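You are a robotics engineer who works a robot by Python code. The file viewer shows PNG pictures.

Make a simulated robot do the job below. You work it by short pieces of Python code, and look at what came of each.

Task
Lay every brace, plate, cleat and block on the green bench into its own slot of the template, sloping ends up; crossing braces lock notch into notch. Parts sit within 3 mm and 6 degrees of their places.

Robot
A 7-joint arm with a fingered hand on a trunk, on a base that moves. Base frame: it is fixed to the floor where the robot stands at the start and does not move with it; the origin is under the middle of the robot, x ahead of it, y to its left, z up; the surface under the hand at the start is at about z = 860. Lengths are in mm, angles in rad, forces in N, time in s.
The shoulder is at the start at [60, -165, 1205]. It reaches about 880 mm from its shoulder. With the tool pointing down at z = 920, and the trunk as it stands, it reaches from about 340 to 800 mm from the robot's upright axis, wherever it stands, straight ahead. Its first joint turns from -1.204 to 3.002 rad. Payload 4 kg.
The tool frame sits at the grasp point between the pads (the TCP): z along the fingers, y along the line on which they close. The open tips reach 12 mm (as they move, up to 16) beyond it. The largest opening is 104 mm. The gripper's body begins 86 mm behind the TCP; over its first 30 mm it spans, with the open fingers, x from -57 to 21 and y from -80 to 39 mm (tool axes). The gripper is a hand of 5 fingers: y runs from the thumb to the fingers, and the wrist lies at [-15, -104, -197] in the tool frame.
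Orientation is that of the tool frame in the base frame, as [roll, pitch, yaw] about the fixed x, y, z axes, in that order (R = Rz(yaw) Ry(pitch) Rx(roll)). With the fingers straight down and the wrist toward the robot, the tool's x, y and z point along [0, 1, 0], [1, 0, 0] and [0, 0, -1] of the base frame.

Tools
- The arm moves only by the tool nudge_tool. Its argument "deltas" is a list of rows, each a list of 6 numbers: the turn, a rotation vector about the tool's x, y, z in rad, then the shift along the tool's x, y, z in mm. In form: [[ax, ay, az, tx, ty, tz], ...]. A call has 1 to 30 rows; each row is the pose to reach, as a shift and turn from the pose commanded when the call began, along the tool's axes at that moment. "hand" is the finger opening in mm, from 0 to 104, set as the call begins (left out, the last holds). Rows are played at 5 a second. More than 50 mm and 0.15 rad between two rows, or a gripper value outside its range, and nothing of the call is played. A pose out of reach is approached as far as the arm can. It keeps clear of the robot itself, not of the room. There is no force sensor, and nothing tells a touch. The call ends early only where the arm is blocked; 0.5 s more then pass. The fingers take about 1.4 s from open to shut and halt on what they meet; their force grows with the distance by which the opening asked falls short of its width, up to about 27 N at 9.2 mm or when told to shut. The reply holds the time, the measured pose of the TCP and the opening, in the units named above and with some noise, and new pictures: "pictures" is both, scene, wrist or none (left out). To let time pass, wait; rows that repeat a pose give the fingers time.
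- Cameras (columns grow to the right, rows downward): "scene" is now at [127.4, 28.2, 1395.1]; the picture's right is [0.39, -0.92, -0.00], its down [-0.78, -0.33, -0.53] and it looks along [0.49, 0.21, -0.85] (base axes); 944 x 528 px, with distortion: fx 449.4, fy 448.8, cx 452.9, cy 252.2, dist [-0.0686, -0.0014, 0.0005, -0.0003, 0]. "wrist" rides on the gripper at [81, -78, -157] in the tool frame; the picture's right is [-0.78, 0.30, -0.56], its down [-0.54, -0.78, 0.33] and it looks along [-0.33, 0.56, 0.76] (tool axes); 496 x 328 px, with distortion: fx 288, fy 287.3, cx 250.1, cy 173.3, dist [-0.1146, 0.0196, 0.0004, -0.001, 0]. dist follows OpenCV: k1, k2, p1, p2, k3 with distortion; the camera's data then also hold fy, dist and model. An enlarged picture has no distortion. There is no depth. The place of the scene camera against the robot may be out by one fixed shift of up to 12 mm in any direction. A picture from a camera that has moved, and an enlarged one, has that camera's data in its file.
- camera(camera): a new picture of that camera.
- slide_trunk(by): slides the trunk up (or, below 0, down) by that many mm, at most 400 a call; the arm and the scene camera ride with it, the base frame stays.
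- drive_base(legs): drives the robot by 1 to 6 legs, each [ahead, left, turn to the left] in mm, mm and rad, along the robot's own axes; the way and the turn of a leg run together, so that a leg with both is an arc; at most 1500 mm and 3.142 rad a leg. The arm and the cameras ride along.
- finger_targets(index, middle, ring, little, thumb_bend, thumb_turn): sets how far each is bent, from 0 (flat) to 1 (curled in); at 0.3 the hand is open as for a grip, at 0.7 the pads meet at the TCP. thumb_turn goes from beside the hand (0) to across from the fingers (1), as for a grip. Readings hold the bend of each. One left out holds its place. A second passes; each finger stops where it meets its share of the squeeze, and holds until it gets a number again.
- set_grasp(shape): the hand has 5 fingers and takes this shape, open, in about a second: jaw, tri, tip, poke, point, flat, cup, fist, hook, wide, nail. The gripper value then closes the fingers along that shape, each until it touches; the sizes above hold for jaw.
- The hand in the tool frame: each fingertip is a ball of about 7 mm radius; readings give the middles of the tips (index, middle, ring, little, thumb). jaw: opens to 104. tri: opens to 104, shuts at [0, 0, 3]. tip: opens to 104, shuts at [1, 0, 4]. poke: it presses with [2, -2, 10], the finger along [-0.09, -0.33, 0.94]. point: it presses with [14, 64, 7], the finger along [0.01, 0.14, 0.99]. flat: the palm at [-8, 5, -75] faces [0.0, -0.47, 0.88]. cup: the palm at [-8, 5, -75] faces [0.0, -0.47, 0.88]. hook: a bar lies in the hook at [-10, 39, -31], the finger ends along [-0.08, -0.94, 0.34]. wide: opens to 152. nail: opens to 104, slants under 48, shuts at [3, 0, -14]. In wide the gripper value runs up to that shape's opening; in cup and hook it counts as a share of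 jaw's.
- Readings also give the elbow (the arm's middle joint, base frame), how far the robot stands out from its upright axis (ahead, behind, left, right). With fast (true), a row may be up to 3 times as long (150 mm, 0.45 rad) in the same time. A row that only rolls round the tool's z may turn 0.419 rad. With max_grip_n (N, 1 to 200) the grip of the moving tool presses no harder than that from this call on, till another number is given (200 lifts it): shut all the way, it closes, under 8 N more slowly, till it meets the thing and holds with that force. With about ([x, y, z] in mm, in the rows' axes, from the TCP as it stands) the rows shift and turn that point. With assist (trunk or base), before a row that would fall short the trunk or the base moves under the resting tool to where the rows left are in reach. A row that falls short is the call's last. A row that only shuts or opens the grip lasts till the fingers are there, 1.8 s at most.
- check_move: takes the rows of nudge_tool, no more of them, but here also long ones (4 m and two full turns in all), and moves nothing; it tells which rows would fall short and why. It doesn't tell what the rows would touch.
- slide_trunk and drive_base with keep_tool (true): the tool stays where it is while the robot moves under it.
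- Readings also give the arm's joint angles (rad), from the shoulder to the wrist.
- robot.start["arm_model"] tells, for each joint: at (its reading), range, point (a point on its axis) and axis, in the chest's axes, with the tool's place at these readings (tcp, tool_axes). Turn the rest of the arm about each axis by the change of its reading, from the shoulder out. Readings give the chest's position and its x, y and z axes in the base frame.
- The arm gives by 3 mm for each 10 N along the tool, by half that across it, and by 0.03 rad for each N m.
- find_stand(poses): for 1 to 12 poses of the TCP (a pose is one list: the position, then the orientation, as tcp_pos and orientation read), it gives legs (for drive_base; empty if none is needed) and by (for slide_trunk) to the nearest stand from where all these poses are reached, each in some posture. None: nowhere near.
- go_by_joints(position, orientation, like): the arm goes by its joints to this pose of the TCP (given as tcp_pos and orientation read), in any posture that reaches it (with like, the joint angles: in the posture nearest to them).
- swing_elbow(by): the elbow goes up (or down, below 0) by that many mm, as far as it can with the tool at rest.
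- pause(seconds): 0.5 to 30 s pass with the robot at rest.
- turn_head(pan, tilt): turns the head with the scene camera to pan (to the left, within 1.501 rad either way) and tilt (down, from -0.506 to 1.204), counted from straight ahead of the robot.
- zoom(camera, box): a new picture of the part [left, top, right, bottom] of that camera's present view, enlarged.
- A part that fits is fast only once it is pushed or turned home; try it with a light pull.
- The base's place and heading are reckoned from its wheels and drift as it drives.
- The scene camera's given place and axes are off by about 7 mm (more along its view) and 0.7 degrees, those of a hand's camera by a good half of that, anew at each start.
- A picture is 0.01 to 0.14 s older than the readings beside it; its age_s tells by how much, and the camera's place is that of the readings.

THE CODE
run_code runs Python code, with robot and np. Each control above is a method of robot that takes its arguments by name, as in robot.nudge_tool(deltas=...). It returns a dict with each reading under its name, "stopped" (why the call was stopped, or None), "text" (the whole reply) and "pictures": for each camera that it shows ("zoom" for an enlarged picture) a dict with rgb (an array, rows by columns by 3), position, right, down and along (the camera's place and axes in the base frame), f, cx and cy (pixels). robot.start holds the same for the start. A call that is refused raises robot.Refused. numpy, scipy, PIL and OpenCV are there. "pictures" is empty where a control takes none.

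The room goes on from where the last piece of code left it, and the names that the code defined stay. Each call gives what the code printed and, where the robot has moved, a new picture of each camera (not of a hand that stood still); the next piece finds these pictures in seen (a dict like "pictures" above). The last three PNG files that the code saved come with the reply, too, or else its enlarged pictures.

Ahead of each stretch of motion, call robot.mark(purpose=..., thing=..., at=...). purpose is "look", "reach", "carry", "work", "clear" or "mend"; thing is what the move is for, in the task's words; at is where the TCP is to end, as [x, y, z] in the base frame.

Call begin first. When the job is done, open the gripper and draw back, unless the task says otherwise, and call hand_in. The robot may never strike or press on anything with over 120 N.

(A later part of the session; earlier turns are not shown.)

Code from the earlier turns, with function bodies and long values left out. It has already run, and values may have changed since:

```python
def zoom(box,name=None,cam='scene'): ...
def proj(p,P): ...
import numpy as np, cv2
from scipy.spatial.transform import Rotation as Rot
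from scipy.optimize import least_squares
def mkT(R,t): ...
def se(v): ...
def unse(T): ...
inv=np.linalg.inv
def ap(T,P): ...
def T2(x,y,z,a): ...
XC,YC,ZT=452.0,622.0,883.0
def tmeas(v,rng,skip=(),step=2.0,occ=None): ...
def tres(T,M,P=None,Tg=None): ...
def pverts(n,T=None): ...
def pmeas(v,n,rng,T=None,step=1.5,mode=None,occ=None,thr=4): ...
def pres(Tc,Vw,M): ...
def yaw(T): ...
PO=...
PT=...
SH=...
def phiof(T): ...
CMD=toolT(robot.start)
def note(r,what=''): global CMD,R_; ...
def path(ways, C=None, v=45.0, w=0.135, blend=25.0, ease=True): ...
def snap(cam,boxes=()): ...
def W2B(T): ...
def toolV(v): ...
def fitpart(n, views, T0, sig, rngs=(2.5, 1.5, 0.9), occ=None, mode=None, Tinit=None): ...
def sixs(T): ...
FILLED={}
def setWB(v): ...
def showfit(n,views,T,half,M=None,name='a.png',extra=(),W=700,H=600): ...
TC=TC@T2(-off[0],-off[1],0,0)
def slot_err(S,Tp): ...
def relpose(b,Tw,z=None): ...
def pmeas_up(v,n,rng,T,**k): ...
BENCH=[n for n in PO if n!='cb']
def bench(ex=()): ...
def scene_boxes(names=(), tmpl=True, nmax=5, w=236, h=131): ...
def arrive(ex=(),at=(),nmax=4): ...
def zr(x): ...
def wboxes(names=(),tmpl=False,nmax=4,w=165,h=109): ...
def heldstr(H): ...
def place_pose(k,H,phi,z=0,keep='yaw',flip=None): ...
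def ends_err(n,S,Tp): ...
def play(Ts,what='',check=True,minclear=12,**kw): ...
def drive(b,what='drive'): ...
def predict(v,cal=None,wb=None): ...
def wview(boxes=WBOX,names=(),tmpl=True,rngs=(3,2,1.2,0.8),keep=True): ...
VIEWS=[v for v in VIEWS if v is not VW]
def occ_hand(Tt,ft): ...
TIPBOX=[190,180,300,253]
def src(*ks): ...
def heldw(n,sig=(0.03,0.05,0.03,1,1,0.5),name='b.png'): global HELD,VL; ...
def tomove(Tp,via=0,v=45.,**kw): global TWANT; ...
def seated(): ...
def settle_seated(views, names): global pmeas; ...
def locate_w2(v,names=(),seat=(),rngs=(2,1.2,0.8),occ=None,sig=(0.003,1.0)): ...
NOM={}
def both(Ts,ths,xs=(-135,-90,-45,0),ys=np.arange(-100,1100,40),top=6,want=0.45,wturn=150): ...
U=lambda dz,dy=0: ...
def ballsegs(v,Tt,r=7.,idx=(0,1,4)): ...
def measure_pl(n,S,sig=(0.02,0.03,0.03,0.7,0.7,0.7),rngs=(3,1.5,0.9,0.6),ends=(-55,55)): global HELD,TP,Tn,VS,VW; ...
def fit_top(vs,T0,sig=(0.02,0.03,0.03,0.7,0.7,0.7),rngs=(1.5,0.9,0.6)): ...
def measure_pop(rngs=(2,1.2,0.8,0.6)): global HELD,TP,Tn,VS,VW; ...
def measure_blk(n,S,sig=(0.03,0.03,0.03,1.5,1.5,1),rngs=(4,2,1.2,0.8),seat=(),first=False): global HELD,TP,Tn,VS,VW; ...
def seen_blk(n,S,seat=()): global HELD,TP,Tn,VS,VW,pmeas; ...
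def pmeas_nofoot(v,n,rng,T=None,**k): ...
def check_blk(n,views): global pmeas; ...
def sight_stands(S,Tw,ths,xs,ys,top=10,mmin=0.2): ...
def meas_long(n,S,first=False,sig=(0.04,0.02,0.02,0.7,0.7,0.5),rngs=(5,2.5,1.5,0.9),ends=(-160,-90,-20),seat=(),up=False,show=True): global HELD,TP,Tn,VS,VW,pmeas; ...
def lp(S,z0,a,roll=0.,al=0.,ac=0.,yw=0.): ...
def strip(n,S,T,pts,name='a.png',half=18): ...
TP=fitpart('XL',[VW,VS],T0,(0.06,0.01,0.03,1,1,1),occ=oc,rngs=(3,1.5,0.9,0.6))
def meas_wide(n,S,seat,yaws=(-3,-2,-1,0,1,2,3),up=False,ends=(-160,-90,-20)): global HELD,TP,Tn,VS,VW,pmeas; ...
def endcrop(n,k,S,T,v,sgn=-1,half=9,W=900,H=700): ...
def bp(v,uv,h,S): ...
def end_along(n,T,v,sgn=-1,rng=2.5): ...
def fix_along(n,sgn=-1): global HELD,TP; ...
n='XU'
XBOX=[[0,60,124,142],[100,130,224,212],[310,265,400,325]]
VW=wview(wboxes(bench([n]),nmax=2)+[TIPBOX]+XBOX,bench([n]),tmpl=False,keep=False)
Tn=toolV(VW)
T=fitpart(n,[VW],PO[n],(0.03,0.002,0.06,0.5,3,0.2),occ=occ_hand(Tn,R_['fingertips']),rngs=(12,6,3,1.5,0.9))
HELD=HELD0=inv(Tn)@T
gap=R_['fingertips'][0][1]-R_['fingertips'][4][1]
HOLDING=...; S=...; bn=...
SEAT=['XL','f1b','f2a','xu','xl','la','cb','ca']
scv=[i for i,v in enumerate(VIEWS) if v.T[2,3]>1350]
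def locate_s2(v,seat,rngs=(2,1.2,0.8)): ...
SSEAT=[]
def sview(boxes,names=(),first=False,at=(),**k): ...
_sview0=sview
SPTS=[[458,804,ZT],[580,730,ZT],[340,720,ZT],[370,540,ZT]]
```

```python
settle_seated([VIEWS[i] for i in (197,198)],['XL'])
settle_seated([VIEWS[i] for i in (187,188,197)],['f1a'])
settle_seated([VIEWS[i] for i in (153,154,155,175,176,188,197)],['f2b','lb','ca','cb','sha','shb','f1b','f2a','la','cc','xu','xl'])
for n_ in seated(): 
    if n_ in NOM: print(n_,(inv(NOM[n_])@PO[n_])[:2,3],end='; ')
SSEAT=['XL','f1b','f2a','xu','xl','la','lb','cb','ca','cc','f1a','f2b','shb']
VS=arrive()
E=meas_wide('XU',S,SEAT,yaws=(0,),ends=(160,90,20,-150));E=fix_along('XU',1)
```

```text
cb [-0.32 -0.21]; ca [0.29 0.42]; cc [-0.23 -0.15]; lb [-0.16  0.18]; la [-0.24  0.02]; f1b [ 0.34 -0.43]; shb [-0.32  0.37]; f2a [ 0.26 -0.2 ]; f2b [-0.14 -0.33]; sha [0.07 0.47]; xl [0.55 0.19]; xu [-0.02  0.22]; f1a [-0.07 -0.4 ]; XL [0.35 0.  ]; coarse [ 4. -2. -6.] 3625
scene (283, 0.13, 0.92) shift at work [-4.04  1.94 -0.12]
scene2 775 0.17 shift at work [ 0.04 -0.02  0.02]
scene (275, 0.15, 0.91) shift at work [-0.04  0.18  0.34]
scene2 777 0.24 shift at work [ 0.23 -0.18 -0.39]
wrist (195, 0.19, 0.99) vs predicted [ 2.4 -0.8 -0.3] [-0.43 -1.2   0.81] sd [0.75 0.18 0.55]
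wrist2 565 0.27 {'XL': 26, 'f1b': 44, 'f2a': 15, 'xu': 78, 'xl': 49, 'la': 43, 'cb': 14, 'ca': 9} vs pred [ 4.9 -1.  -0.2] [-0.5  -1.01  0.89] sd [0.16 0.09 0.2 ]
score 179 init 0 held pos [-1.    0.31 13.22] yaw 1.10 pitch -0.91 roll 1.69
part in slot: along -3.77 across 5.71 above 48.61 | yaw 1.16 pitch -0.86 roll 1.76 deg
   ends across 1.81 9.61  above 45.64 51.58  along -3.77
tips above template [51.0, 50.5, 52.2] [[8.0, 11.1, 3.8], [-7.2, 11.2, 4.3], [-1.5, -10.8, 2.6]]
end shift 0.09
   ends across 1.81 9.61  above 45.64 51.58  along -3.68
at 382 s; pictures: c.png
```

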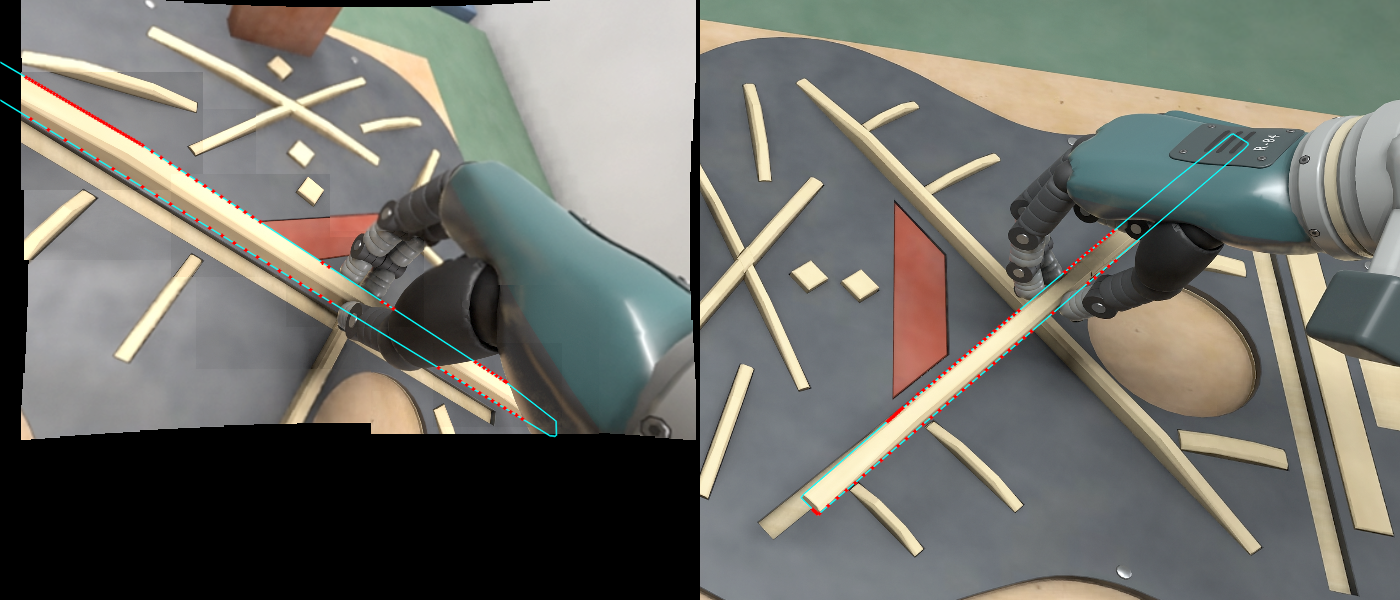

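```python
import inspect
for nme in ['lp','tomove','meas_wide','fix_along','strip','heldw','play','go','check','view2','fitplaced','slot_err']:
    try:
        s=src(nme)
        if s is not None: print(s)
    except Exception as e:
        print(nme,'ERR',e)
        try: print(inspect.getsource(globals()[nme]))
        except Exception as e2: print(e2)
```

```text
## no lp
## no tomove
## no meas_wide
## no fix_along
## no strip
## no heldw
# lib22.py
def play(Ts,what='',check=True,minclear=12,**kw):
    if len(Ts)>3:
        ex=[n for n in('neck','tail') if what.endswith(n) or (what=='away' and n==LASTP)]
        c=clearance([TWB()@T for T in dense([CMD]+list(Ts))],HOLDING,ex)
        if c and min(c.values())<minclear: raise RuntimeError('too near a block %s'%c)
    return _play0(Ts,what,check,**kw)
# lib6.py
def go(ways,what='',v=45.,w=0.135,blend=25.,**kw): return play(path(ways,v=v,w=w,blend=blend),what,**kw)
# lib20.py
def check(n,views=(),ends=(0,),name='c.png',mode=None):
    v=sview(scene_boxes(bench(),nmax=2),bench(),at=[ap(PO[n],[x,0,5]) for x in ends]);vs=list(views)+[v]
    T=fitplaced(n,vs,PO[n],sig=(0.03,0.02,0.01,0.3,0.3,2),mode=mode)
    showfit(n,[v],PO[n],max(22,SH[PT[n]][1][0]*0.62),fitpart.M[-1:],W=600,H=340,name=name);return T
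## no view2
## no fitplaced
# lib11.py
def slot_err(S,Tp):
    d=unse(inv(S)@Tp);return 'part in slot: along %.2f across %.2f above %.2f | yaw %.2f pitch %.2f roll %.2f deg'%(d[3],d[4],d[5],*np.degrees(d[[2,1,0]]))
at 382 s; pictures: none, as the robot has not moved
```

```python
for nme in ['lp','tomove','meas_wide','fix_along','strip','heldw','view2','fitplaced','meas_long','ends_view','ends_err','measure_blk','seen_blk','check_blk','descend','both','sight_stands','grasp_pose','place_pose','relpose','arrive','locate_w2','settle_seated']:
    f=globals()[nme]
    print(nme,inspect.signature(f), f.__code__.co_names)
print(slot_err(S,TP)); print(HOLDING, CMD[:3,3], heldstr() if False else '')
```

```text
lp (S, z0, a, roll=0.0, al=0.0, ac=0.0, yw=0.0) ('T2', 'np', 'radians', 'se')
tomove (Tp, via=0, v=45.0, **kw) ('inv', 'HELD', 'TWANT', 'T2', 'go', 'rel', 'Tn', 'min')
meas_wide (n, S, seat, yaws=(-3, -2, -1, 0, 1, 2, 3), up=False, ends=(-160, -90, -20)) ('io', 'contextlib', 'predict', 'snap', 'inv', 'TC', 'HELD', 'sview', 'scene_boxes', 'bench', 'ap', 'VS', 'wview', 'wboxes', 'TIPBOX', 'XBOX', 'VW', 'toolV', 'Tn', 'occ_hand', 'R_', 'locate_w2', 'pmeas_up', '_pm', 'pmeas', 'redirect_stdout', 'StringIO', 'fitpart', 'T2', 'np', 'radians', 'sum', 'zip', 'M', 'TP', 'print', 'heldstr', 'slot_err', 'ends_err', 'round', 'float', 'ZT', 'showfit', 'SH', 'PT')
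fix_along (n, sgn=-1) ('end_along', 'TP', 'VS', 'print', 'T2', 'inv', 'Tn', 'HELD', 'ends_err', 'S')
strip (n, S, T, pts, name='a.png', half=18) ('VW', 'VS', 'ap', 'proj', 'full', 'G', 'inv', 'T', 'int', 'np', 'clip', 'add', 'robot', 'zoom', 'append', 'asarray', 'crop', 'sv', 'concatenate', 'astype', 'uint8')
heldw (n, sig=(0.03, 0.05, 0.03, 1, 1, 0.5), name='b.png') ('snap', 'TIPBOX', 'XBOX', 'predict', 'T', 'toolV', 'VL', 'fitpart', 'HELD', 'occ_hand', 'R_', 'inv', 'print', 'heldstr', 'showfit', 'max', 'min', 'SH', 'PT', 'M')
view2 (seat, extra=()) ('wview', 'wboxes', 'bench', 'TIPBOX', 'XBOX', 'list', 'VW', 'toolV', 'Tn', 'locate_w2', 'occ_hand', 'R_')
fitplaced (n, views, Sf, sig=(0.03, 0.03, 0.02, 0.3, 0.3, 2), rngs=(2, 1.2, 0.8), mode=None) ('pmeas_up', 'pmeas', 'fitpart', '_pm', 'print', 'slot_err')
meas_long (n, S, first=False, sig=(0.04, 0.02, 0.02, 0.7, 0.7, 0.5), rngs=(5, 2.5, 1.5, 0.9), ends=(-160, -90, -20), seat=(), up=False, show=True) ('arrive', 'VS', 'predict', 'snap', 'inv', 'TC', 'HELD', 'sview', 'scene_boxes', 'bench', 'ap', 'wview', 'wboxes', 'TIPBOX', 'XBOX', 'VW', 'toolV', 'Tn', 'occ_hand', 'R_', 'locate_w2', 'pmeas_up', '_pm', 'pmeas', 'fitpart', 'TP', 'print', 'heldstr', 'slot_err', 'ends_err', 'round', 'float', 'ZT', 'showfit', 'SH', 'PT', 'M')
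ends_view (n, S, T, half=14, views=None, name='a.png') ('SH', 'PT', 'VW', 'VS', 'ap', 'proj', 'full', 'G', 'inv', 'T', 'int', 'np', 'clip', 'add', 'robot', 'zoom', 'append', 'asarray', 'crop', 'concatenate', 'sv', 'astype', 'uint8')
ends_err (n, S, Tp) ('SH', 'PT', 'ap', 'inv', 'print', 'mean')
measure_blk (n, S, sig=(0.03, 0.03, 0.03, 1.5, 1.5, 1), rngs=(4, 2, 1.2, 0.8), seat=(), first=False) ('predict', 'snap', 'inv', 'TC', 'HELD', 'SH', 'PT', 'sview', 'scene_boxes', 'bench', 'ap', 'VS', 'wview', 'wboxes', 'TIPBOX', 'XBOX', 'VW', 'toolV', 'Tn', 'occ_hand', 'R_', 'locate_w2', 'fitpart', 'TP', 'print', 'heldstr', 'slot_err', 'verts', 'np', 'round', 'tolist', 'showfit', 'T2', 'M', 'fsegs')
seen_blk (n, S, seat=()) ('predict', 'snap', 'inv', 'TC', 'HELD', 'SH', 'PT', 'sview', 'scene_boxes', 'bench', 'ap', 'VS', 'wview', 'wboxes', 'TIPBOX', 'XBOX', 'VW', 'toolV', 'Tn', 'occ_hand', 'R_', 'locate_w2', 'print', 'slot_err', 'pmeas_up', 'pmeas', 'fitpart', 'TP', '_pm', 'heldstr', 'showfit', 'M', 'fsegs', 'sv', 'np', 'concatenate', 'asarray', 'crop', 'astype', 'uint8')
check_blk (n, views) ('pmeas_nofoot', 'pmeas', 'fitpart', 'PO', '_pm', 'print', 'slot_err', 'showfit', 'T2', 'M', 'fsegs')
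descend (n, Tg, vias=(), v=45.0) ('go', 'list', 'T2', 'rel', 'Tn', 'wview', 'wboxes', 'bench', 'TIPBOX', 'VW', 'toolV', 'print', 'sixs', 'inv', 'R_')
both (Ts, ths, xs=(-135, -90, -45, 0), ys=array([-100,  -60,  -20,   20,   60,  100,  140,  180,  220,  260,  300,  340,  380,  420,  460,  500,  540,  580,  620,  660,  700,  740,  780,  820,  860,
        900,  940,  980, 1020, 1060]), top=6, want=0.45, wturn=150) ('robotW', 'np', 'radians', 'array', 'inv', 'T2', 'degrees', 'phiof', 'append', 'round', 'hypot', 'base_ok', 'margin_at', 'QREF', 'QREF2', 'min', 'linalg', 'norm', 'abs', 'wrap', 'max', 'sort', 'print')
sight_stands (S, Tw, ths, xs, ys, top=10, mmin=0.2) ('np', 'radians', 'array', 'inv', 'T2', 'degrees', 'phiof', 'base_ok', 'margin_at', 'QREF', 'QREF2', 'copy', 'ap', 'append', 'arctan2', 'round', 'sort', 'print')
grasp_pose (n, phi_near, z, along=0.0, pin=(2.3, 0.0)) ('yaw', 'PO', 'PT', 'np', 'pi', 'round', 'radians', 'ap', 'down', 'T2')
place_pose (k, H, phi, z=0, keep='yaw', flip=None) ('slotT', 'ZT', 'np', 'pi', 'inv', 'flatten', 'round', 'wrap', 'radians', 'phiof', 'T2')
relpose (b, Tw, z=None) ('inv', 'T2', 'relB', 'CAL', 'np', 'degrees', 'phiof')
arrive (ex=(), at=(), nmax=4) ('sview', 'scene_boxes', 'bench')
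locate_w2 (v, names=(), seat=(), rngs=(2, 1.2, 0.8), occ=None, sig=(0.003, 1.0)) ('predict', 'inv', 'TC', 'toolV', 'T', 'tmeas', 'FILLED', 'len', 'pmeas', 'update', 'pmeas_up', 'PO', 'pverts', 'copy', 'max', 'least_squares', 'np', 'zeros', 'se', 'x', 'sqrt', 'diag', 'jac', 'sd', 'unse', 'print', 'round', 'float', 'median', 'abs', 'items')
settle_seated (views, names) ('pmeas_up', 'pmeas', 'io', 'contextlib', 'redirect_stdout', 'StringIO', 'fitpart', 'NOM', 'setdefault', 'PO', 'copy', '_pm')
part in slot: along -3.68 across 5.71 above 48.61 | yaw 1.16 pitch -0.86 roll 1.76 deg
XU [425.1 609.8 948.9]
at 382 s; pictures: none, as the robot has not moved
```

```python
print(SH[PT['XU']][1] if PT['XU'] in SH else None)
Tw=lp(S,15,1.1)
print(slot_err(S,Tw))
robot.mark(purpose='carry',thing='upper long crossing brace',at=[float(x) for x in (W2B(Tw@inv(HELD)) if False else CMD)[:3,3]+np.array([0,0,-33])])
tomove(Tw,via=8,v=30.)
E=meas_wide('XU',S,SEAT,yaws=(0,-1,1,-2,2,-3,3),ends=(160,90,20,-150)); fix_along('XU',1)
strip('XU',S,TP,[('scene',188),('scene',-30),('wrist',40),('wrist',130)])
```

```text
[389.53  11.    14.85   4.94  70.04   2.14   3.16]
part in slot: along -0.00 across 0.00 above 15.00 | yaw 0.00 pitch 1.10 roll -0.00 deg
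err rot [-2.1  2.9  1.5] pos [-1.49  0.67  1.72]
t 383.9 tcp [427.4 616.1 913.6] phi 47.68 tilt [2.61 0.23] open 6.1 margin 0.61 base [-42.1, 863.0, -0.222] chest z 1204.9
scene (210, 0.19, 0.94) shift at work [-0.24  0.29  0.3 ]
scene2 702 0.18 shift at work [ 0.19 -0.16 -0.29]
wrist (84, 0.17, 0.99) vs predicted [-0.2  0.5 -1.3] [0.35 0.52 0.29] sd [0.85 0.26 0.67]
wrist2 356 0.23 {'XL': 29, 'f1b': 24, 'f2a': 9, 'xu': 68, 'xl': 44, 'la': 39, 'cb': 9, 'ca': 9} vs pred [ 2.7 -1.4 -0.6] [-0.04  0.85  0.98] sd [0.12 0.06 0.17]
score 185 init 0 held pos [-1.01  0.4  13.4 ] yaw 1.03 pitch -1.02 roll 1.68
part in slot: along -1.22 across -0.15 above 14.21 | yaw -0.02 pitch 0.93 roll -0.18 deg
   ends across -0.09 -0.21  above 17.35 11.06  along -1.22
tips above template [17.3, 16.9, 17.6] [[8.3, 10.4, 3.3], [-7.2, 11.2, 4.3], [-1.5, -10.8, 2.6]]
end shift -0.01
   ends across -0.09 -0.21  above 17.35 11.06  along -1.22
at 384 s; pictures: scene, wrist, c.png, a.png
```

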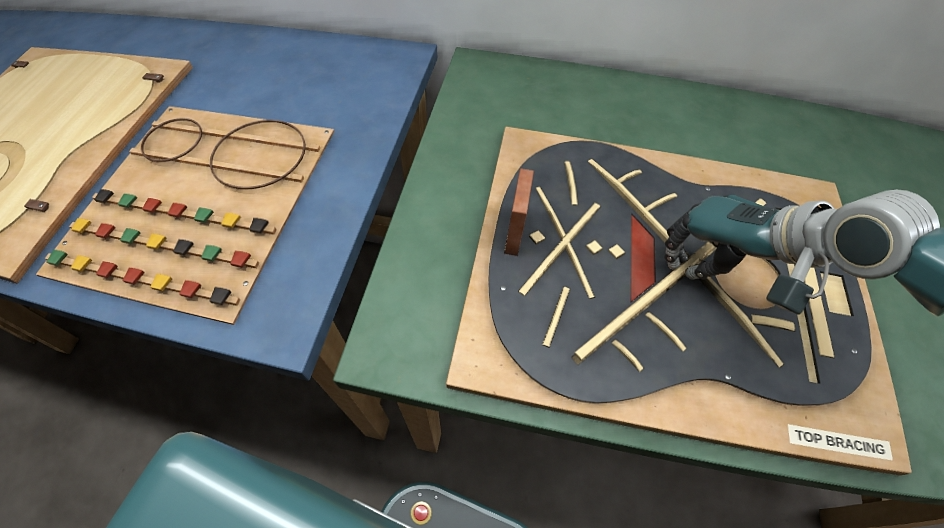

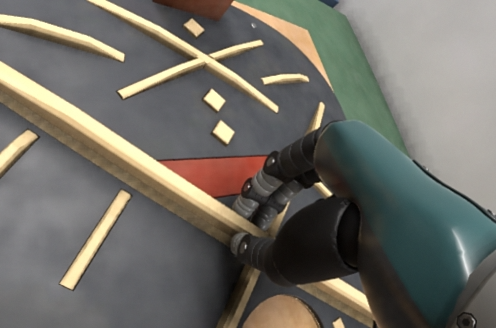

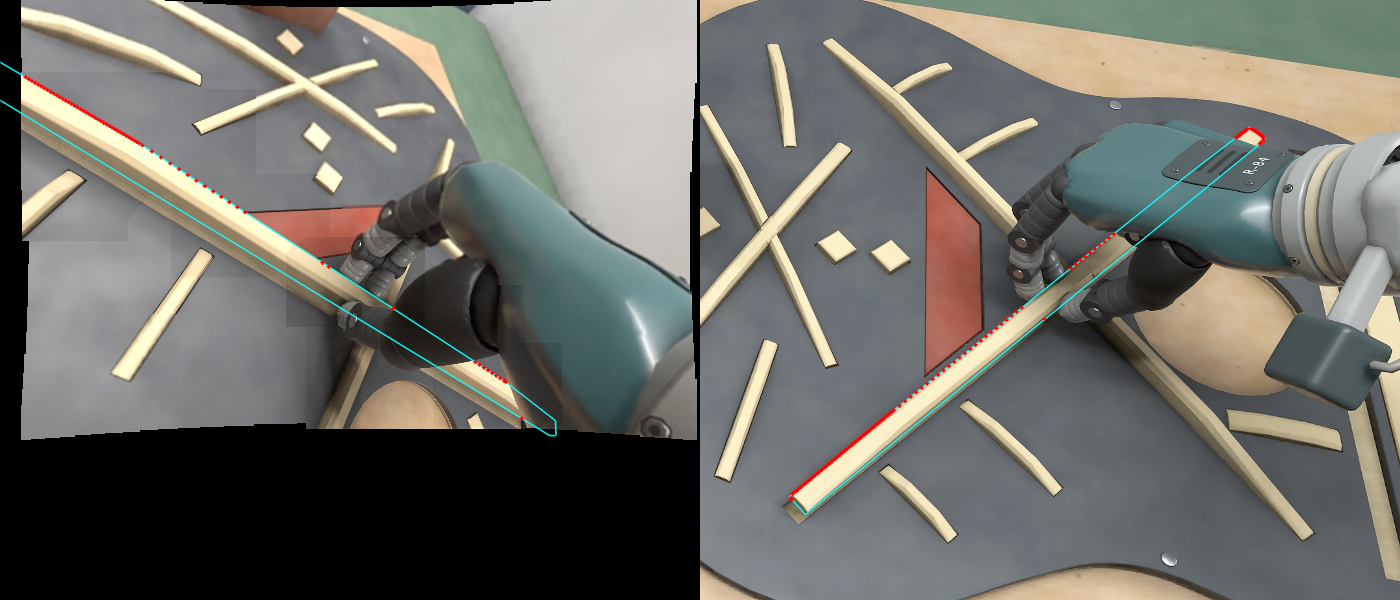

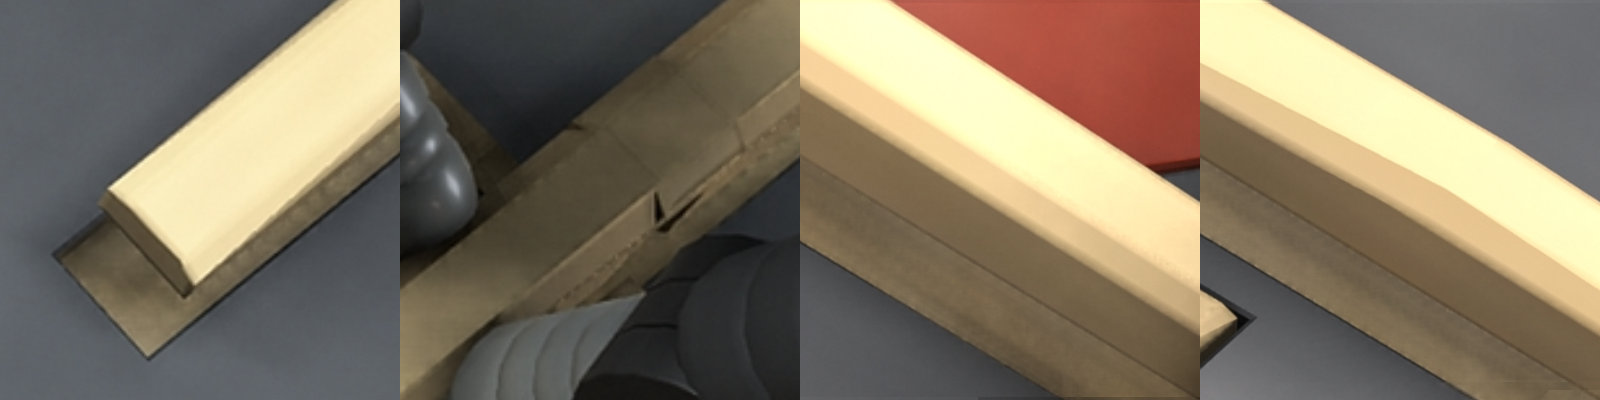

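```python
print([k for k in R_.keys()])
print(R_.get('tips'))
for k in R_:
    if 'tip' in k: 
        P=np.array(R_[k]) if not isinstance(R_[k],dict) else np.array(list(R_[k].values()))
        print(k,P)
        print(np.round([ap(inv(S)@Tn,p) for p in P],1))
print(np.round(unse(inv(S)@PO['XL']),3), np.round(inv(S)@PO['XL'],3))
```

```text
['stopped', 'text', 'time', 'tcp_pos', 'orientation', 'opening', 'shape', 'bend', 'fingertips', 'joint angles', 'elbow', "joints allow a turn about the tool's z of", 'trunk travel left (down, up)', 'robot x, y, heading', 'stands out', 'chest position', 'chest axes', 'head pan, tilt', 'pictures']
None
fingertips [[  8.3  10.4   3.3]
 [ -7.2  11.2   4.3]
 [-25.9  -4.8 -65.2]
 [-37.   -7.  -71.7]
 [ -1.5 -10.8   2.6]]
[[  8.6  -9.7  24.3]
 [ -6.9 -10.8  23.9]
 [-23.6   7.2  93.4]
 [-34.5   9.4 100.2]
 [ -1.6  11.4  24.6]]
[ -0.    -0.    -1.71 -34.2  -30.03  -4.05] [[ -0.14   0.99  -0.   -34.2 ]
 [ -0.99  -0.14   0.   -30.03]
 [  0.     0.     1.    -4.05]
 [  0.     0.     0.     1.  ]]
at 384 s; pictures: none, as the robot has not moved
```

```python
tomove(lp(S,6.3,1.1,al=0.1),via=0,v=20.)
E=meas_wide('XU',S,SEAT,yaws=(0,-1,1,-2,2,-3,3),ends=(160,90,20,-150)); fix_along('XU',1)
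strip('XU',S,TP,[('scene',188),('scene',-30),('scene',-188),('wrist',130)])
```

```text
err rot [ 1.8 -1.   1.3] pos [ 0.07 -0.04 -0.91]
t 384.6 tcp [426.2 617.  906.6] phi 47.62 tilt [ 2.58 -0.14] open 6.1 margin 0.61 base [-42.1, 862.9, -0.222] chest z 1204.9
scene (200, 0.55, 0.86) shift at work [  7.61  -7.6  -18.71]
scene2 338 0.84 shift at work [-0.64  0.57  0.3 ]
wrist (55, 3.35, 0.25) vs predicted [-0. -3. -7.] [ 0.04 -1.15  0.49] sd [1.   0.4  0.92]
wrist2 257 0.85 {'XL': 34, 'f1b': 21, 'f2a': 7, 'xu': 62, 'xl': 23, 'la': 11, 'cb': 9, 'ca': 9} vs pred [-3.7 -2.9 -6.6] [ 0.43 -1.86 -1.11] sd [0.13 0.12 0.28]
score 169 init 0 held pos [-2.35 -1.24 12.39] yaw 1.60 pitch -0.77 roll 3.47
part in slot: along -1.11 across 2.40 above 7.44 | yaw -0.16 pitch 1.52 roll 1.55 deg
   ends across 2.88 1.93  above 12.62 2.27  along -1.11
tips above template [9.5, 9.1, 9.9] [[8.3, 10.4, 3.3], [-7.2, 11.2, 4.3], [-1.5, -10.8, 2.6]]
end shift -1.42
   ends across 2.88 1.93  above 12.66 2.30  along -2.53
at 385 s; pictures: scene, wrist, c.png, a.png
```

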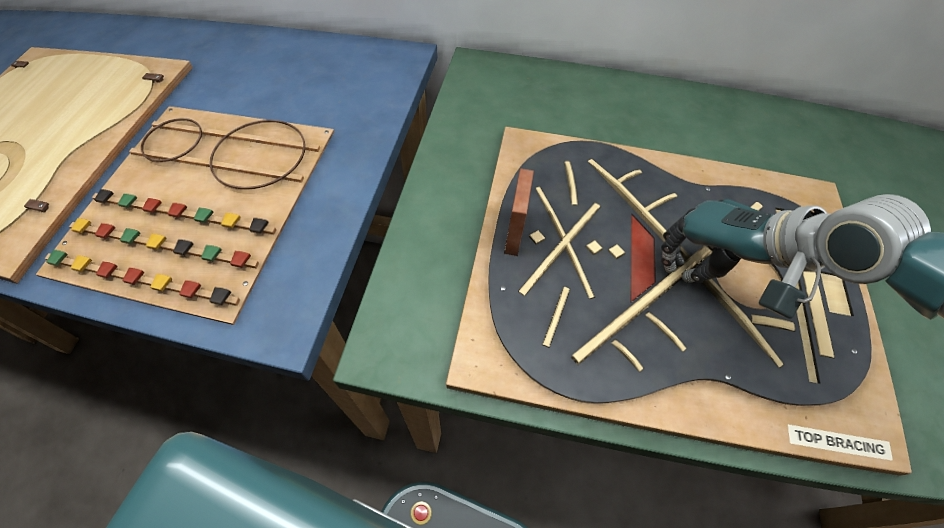

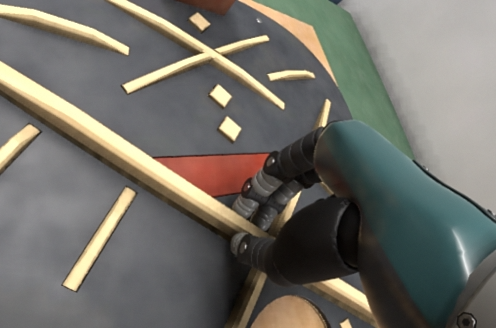

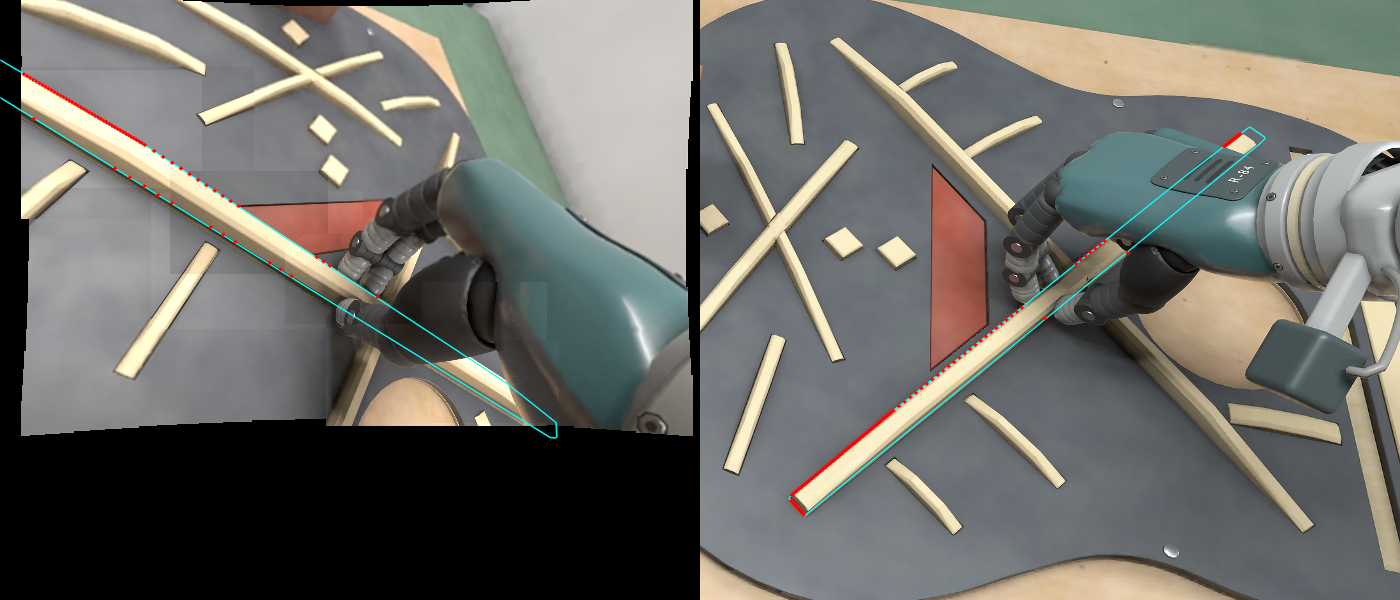

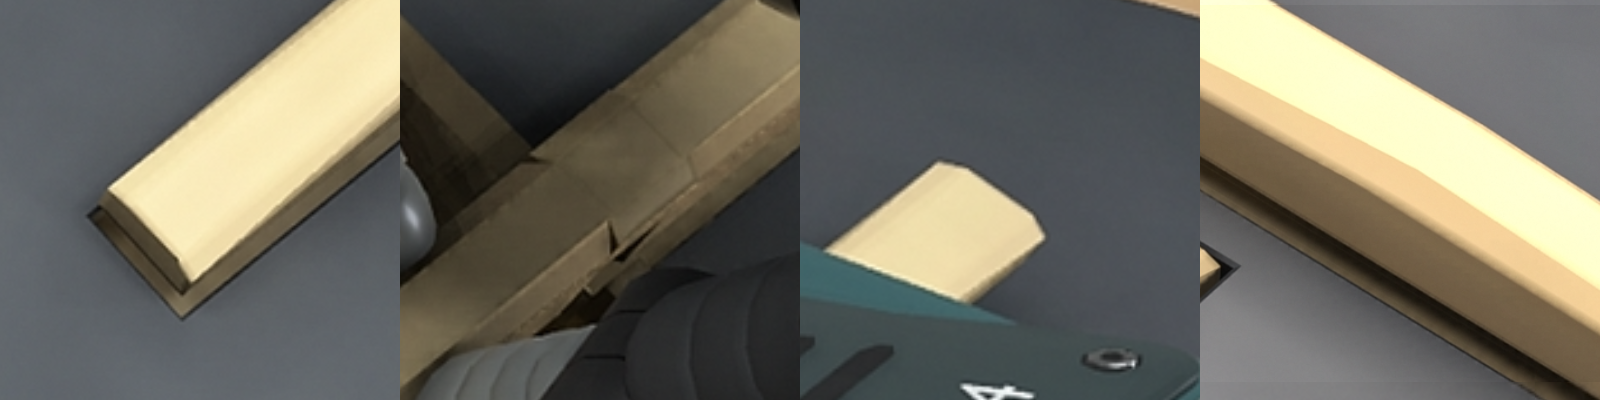

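```python
for nme in ['sview','locate','predict','snap','wview','TWB','locate_s']:
    try: src(nme)
    except Exception as e: print(nme,e)
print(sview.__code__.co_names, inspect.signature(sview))
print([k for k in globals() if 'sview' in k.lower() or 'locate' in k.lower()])
```

```text
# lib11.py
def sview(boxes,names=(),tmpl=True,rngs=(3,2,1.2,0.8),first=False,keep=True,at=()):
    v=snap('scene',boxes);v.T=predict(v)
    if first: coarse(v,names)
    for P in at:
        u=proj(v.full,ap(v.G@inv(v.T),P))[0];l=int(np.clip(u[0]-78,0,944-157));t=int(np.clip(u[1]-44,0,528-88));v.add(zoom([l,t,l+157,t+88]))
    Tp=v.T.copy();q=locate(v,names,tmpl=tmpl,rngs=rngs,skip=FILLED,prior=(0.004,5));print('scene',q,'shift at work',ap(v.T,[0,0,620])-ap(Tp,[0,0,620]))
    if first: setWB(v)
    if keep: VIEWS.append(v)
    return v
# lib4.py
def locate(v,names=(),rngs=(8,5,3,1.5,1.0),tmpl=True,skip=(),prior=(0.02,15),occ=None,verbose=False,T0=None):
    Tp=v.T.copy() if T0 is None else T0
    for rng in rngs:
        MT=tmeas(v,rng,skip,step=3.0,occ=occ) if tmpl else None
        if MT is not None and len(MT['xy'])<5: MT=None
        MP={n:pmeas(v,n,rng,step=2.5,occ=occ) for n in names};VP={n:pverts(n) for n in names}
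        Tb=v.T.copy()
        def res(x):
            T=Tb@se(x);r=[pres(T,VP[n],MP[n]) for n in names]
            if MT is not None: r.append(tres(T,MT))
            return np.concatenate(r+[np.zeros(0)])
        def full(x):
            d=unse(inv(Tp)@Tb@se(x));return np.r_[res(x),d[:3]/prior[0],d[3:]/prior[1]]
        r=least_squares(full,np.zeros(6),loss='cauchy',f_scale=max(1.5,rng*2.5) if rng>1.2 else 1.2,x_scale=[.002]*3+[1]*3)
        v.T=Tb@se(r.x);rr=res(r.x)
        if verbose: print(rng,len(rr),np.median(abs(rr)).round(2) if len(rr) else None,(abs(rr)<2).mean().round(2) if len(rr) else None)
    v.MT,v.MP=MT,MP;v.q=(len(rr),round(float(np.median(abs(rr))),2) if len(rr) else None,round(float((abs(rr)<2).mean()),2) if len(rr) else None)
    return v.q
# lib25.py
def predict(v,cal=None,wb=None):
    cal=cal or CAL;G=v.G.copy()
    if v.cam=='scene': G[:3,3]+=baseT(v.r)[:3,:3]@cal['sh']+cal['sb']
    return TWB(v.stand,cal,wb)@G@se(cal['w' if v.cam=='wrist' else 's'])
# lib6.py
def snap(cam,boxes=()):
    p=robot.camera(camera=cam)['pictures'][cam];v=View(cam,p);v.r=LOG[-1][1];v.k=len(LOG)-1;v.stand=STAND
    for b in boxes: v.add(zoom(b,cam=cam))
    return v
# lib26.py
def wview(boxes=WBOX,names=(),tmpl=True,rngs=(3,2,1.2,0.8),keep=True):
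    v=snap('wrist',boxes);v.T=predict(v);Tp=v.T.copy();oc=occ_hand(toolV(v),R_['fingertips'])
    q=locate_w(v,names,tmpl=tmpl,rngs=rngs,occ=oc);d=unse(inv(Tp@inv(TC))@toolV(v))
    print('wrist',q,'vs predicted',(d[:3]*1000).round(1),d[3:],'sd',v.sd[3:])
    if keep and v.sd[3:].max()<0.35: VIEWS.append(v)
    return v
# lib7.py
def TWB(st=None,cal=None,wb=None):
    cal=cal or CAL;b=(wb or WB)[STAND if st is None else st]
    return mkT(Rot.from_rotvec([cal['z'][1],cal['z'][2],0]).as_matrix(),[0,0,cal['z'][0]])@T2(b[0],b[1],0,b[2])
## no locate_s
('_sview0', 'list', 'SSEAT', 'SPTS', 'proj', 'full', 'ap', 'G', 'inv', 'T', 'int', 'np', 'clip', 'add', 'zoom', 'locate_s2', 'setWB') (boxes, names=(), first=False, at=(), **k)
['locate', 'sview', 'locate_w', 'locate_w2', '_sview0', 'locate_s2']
at 385 s; pictures: none, as the robot has not moved
```

```python
import dis
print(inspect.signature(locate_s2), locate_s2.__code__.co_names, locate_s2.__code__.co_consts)
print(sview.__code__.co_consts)
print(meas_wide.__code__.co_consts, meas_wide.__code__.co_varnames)
print(SSEAT, SPTS, FILLED, len(VIEWS))
src('locate_w'); src('tmeas')
```

```text
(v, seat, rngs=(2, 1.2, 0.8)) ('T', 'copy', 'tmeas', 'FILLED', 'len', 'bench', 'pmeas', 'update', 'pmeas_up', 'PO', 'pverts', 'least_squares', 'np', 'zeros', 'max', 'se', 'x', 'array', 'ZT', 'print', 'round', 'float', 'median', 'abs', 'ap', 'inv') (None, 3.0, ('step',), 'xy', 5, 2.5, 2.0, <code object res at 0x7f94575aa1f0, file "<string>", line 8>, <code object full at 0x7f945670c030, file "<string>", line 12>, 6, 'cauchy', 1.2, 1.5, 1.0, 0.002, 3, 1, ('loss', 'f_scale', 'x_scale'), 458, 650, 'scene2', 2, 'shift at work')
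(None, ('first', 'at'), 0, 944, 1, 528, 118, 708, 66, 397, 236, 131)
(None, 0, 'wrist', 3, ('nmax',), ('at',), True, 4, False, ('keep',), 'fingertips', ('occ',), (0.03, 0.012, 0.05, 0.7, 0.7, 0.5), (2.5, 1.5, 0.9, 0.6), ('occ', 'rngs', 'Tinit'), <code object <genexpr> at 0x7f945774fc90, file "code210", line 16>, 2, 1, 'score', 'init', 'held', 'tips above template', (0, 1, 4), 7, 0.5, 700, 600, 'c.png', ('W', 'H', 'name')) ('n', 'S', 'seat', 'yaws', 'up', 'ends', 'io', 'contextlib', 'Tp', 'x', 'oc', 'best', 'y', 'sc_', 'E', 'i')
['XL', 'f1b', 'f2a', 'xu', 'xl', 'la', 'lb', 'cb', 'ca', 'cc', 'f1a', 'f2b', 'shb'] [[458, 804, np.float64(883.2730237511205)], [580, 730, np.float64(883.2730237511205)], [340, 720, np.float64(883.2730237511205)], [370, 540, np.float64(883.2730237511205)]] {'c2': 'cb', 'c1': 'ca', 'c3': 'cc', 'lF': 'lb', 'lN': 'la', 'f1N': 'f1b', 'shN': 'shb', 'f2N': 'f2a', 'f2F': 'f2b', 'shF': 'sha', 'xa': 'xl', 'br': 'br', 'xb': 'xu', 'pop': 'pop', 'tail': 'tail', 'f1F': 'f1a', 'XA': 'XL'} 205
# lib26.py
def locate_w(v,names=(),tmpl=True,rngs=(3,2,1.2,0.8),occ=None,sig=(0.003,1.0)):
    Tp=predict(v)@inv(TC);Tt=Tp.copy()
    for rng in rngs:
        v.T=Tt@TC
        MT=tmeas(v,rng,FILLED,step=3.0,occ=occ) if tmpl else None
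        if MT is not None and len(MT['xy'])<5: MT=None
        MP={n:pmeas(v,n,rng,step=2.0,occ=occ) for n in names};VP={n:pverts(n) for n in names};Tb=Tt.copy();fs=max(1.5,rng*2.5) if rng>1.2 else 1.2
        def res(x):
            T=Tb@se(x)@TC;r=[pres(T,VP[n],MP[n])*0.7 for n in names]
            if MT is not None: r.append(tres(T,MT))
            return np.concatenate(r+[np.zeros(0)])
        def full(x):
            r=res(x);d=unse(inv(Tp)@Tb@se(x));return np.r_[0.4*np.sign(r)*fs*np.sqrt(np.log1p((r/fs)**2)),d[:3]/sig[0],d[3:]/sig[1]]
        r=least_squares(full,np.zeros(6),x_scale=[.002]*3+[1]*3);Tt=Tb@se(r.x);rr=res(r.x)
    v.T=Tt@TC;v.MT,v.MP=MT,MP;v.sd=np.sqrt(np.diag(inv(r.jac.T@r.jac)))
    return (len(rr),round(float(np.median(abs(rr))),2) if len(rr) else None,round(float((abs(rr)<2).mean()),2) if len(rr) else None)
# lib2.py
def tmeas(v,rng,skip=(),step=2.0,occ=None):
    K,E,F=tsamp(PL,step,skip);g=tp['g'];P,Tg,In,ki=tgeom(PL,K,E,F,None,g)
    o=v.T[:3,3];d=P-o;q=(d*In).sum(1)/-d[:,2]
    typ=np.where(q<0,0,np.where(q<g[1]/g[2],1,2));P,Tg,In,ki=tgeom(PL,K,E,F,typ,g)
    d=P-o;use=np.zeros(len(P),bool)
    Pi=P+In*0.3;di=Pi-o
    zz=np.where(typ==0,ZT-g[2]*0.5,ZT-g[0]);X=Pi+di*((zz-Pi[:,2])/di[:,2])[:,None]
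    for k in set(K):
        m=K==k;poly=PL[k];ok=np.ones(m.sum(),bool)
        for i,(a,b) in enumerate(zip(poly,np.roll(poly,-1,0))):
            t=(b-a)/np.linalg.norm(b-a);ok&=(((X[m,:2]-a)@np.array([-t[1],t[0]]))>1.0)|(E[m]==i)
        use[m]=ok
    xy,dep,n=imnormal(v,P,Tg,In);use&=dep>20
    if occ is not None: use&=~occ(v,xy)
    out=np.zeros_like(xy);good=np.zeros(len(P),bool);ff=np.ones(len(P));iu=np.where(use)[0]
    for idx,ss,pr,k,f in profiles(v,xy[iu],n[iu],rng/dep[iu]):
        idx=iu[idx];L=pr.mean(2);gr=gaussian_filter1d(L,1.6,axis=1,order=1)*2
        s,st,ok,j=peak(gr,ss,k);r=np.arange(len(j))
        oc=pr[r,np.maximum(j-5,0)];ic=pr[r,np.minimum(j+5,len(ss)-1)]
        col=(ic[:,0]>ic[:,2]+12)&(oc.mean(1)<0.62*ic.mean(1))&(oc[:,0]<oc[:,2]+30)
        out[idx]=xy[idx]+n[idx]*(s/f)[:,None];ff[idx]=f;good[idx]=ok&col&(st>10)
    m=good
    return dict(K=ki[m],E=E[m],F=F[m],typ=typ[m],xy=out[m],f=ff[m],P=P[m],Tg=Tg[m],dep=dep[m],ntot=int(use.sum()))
at 385 s; pictures: none, as the robot has not moved
```

```python
import io,contextlib
def ds(f):
    b=io.StringIO()
    with contextlib.redirect_stdout(b): dis.dis(f)
    out=[]
    for l in b.getvalue().splitlines():
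        p=l.split()
        if any(k in l for k in('LOAD_','STORE_','CALL','BINARY','KW_NAMES','Disassembly','COMPARE')):
            if '(' in l: out.append(l[l.index('('):].strip('()') if 'STORE' not in l else '=>'+l[l.index('('):].strip('()')+';\n')
            elif 'CALL' in l: out.append('CALL')
    print(' '.join(out))
ds(sview); ds(meas_wide); ds(locate_s2)
```

```text
_sview0 + NULL list + NULL boxes CALL names first, at 'first', 'at' k CALL =>v;
 SSEAT SPTS =>P;
 proj + NULL v full ap + NULL v G inv + NULL v T CALL @ P CALL CALL 0 =>u;
 0 u 0 bool(< 944 bool(< 0 u 1 bool(< 528 bool(< int + NULL np clip + NULL|self u 0 118 - 0 708 CALL CALL =>l;
 int + NULL np clip + NULL|self u 1 66 - 0 397 CALL CALL =>t, v;
 add + NULL|self zoom + NULL l, t l 236 + t 131 + CALL CALL locate_s2 + NULL v SSEAT CALL first setWB + NULL v CALL v
0 None =>io;
 0 None =>contextlib;
 predict + NULL snap + NULL 'wrist' CALL CALL inv + NULL TC CALL @ HELD @ =>Tp;
 sview + NULL scene_boxes + NULL bench + NULL CALL 3 'nmax', CALL bench + NULL CALL ends x =>x;
 ap + NULL Tp, x 0 3 CALL =>x;
 'at', CALL =>VS;
 wview + NULL wboxes + NULL bench + NULL CALL True 4 'nmax', CALL TIPBOX + XBOX + bench + NULL CALL False 'keep', CALL =>VW;
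 toolV + NULL VW CALL =>Tn;
 occ_hand + NULL Tn R_ 'fingertips' CALL =>oc;
 seat locate_w2 + NULL VW bench + NULL CALL seat, oc 'occ', CALL toolV + NULL VW CALL =>Tn;
 None =>best, up;
 pmeas_up _pm =>pmeas;
 yaws =>y;
 contextlib redirect_stdout + NULL|self io StringIO + NULL|self CALL CALL fitpart + NULL n VW VS Tn HELD @ 0.03, 0.012, 0.05, 0.7, 0.7, 0.5 oc 2.5, 1.5, 0.9, 0.6 Tn HELD @ T2 + NULL 0 0 0 np radians + NULL|self y CALL CALL @ 'occ', 'rngs', 'Tinit' CALL =>T;
 None None None CALL sum + NULL T n <code object <genexpr> at 0x7f945774fc90, file "code210", line 16> zip + NULL VW VS fitpart M CALL CALL CALL =>sc_;
 best sc_, best 0 2 + bool(> sc_ T fitpart M y =>best;
 _pm =>pmeas;
 best 1 =>TP;
 inv + NULL Tn CALL TP @ =>HELD;
 print + NULL 'score' best 0 'init' best 3 'held' heldstr + NULL HELD CALL CALL print + NULL slot_err + NULL S TP CALL CALL ends_err + NULL n S TP CALL =>E;
 print + NULL 'tips above template' 0, 1, 4 i =>i;
 round + NULL float + NULL ap + NULL Tn R_ 'fingertips' i CALL 2 7 - ZT - CALL 1 CALL =>i;
 0, 1, 4 i =>i;
 R_ 'fingertips' i =>i;
 CALL showfit + NULL n VW VS TP SH PT n 1 0 0.5 * best 2 700 600 'c.png' 'W', 'H', 'name' CALL E =>x;
 _pm =>pmeas;
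 =>i;
 =>i;
 .0 =>v, M;
 abs + NULL pres + NULL v T pverts + NULL n T CALL M CALL CALL 1.2 < sum + NULL|self CALL INTRINSIC_STOPITERATION_ERROR
v T copy + NULL|self CALL =>Tp;
 rngs =>rng;
 tmeas + NULL v, rng FILLED 3.0 'step', CALL =>MT;
 len + NULL MT 'xy' CALL 5 bool(< None =>MT;
 bench + NULL CALL n =>n, n;
 pmeas + NULL v, n rng 2.5 'step', CALL =>n;
 =>MP;
 MP update + NULL|self seat n =>n, n;
 pmeas_up + NULL v, n rng PO n 2.0 'step', CALL =>n;
 CALL MP n =>n, n;
 pverts + NULL n CALL =>n;
 =>VP;
 v T copy + NULL|self CALL =>Tb;
 MP MT Tb VP <code object res at 0x7f94575aa1f0, file "<string>", line 8> =>res;
 Tb Tp res <code object full at 0x7f945670c030, file "<string>", line 12> =>full;
 least_squares + NULL full np zeros + NULL|self 6 CALL 'cauchy' rng 1.2 bool(> max + NULL 1.5 rng 2.5 * CALL 1.0 0.002 3 * 1 3 * + 'loss', 'f_scale', 'x_scale' CALL =>r;
 Tb se + NULL r x CALL @ v =>T;
 res r x CALL =>rr;
 np array + NULL|self 458 650 ZT CALL =>C;
 print + NULL 'scene2' len + NULL rr CALL round + NULL float + NULL np median + NULL|self abs + NULL rr CALL CALL CALL 2 CALL 'shift at work' ap + NULL v T inv + NULL Tp CALL @ C CALL C - CALL =>n;
 =>n;
 =>n;
 Tb se + NULL x CALL @ =>T;
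 MP n =>n;
 pres + NULL T VP n MP n CALL 0.7 * =>r;
 =>n;
 MT r append + NULL|self tres + NULL T MT CALL CALL np concatenate + NULL|self r np zeros + NULL|self 0 CALL + CALL =>n;
 unse + NULL inv + NULL Tp CALL Tb @ se + NULL x CALL @ CALL =>d;
 np r_ res x CALL d None 3 0.004 / d 3 None 5 /
at 385 s; pictures: none, as the robot has not moved
```

```python
VIEWS[:]=VIEWS[:-1]
code='''
def zoomat(v,P,w=157,h=88):
    u=proj(v.full,ap(v.G@inv(v.T),P))[0]
    if 0<u[0]<944 and 0<u[1]<528:
        l=int(np.clip(u[0]-w//2,0,944-w));t=int(np.clip(u[1]-h//2,0,528-h));v.add(zoom([l,t,l+w,t+h]))
def sview3(at=(),skip=(),rngs=(3.5,2,1.2,0.8)):
    v=snap('scene',scene_boxes(bench(),nmax=3));v.T=predict(v)
    for P in at: zoomat(v,P)
    for P in SPTS: zoomat(v,P,236,131)
    add=[k for k in skip if k not in FILLED]
    for k in add: FILLED[k]=None
    try: locate_s2(v,SSEAT,rngs)
    finally:
        for k in add: del FILLED[k]
    return v
def wview3(seat,skip=(),rngs=(3.5,2,1.2,0.8)):
    v=snap('wrist',wboxes(bench(),True,nmax=4)+TIPBOX+XBOX);v.T=predict(v);oc=occ_hand(toolV(v),R_['fingertips'])
    add=[k for k in skip if k not in FILLED]
    for k in add: FILLED[k]=None
    try: locate_w2(v,bench(),seat,rngs=rngs,occ=oc)
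    finally:
        for k in add: del FILLED[k]
    return v
def meas3(n,S,seat,k,yaws=(0,-1,1,-2,2),up=False,ends=(160,90,20,-150),sig=(0.03,0.012,0.05,0.7,0.7,0.5)):
    global VS,VW,Tn,TP,HELD,pmeas
    Tp=predict(snap('wrist'))@inv(TC)@HELD
    VS=sview3([ap(Tp,[x,0,3]) for x in ends],skip=[k]);VW=wview3(seat,skip=[k]);Tn=toolV(VW);oc=occ_hand(Tn,R_['fingertips'])
    best=None;pm=pmeas
    if up: pmeas=pmeas_up
    try:
        for y in yaws:
            with contextlib.redirect_stdout(io.StringIO()):
                T=fitpart(n,[VW,VS],Tn@HELD,sig,occ=oc,rngs=(2.5,1.5,0.9,0.6),Tinit=Tn@HELD@T2(0,0,0,np.radians(y)))
            sc_=sum((abs(pres(v.T,pverts(n,T),M))<1.2).sum() for v,M in zip([VW,VS],fitpart.M))
            if best is None or sc_>best[0]+2: best=(sc_,T,fitpart.M,y)
    finally: pmeas=pm
    TP=best[1];HELD=inv(Tn)@TP
    print('score',best[0],'init',best[3],'held',heldstr(HELD));print(slot_err(S,TP));E=ends_err(n,S,TP)
    print('tips above template',[round(float(ap(Tn,R_['fingertips'][i])[2]-7-ZT),1) for i in (0,1,4)])
    showfit(n,[VW,VS],TP,SH[PT[n]][1][0]*0.5,best[2],W=700,H=600,name='c.png');return E
'''
open('lib33.py','w').write(code); exec(code)
HELD=mkT(Rot.from_euler('xyz',[0,0,0]).as_matrix(),[0,0,0])@HELD
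print('current',heldstr(HELD))
src('heldstr')
```

```text
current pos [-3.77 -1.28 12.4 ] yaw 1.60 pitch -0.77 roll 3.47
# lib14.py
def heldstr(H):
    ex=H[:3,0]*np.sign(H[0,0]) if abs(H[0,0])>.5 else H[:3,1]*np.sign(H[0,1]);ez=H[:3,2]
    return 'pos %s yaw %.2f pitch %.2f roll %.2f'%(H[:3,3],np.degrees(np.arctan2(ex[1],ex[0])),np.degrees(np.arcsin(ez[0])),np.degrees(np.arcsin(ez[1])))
at 385 s; pictures: none, as the robot has not moved
```

```python
def mkH(pos,yaw,pitch,roll,s):
    ez=np.array([np.sin(np.radians(pitch)),np.sin(np.radians(roll)),0.]);ez[2]=-np.sqrt(1-ez@ez)
    ex=np.array([np.cos(np.radians(yaw)),np.sin(np.radians(yaw)),0.]);ex[2]=-(ex@ez)/ez[2];ex*=s/np.linalg.norm(ex)
    return mkT(np.c_[ex,np.cross(ez,ex),ez],pos)
print(np.round(HELD,3))
HELD=mkH([-1.01,0.4,13.4],1.03,-1.02,1.68,np.sign(HELD[0,0]));print(np.round(HELD,3),heldstr(HELD))
E=meas3('XU',S,SEAT,'XB'); fix_along('XU',1)
```

```text
[[ 1.    0.03 -0.01 -3.77]
 [ 0.03 -1.    0.06 -1.28]
 [-0.01 -0.06 -1.   12.4 ]
 [ 0.    0.    0.    1.  ]]
[[ 1.    0.02 -0.02 -1.01]
 [ 0.02 -1.    0.03  0.4 ]
 [-0.02 -0.03 -1.   13.4 ]
 [ 0.    0.    0.    1.  ]] pos [-1.01  0.4  13.4 ] yaw 1.03 pitch -1.02 roll 1.68
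scene2 622 0.14 shift at work [ 0.01  0.07 -0.13]
Traceback (most recent call last):
  File "code232", line 7, in <module>
    E=meas3('XU',S,SEAT,'XB'); fix_along('XU',1)
  File "code2", line 9, in zoom
    p=robot.zoom(camera=cam,box=list(box))['pictures']['zoom']
                                ~~~~^^^^^
TypeError: 'int' object is not iterable
at 385 s; pictures: 2769_zoom.png, 2770_zoom.png, 2771_zoom.png
```

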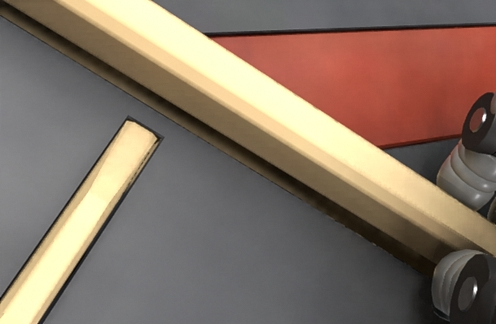

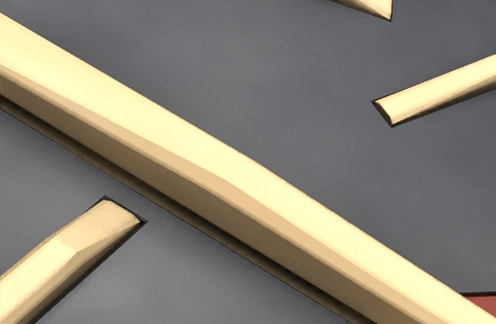

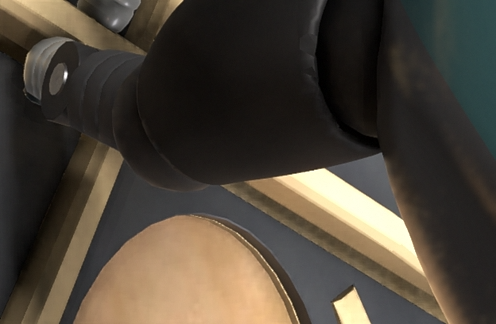

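```python
print(TIPBOX,XBOX)
code=code.replace("+TIPBOX+XBOX","+[TIPBOX]+XBOX" if np.ndim(TIPBOX)==1 else "+TIPBOX+[XBOX]")
open('lib33.py','w').write(code); exec(code)
E=meas3('XU',S,SEAT,'XB'); fix_along('XU',1)
strip('XU',S,TP,[('scene',188),('scene',-30),('scene',-188),('wrist',130)])
```

```text
[190, 180, 300, 253] [[0, 60, 124, 142], [100, 130, 224, 212], [310, 265, 400, 325]]
scene2 622 0.14 shift at work [ 0.01  0.07 -0.13]
wrist2 229 0.24 {'XL': 34, 'f1b': 23, 'f2a': 9, 'xu': 62, 'xl': 44, 'la': 39, 'cb': 9, 'ca': 9} vs pred [ 0.9 -0.6  1.6] [ 0.06 -0.61 -0.66] sd [0.13 0.32 0.25]
score 208 init 0 held pos [-2.7   0.56 13.91] yaw 0.97 pitch -1.22 roll 2.15
part in slot: along -1.80 across -0.64 above 5.57 | yaw 0.03 pitch 0.89 roll 0.51 deg
   ends across -0.77 -0.52  above 8.61 2.54  along -1.80
tips above template [9.1, 8.6, 9.5]
end shift 1.92
   ends across -0.77 -0.52  above 8.58 2.51  along 0.12
at 385 s; pictures: c.png, a.png
```

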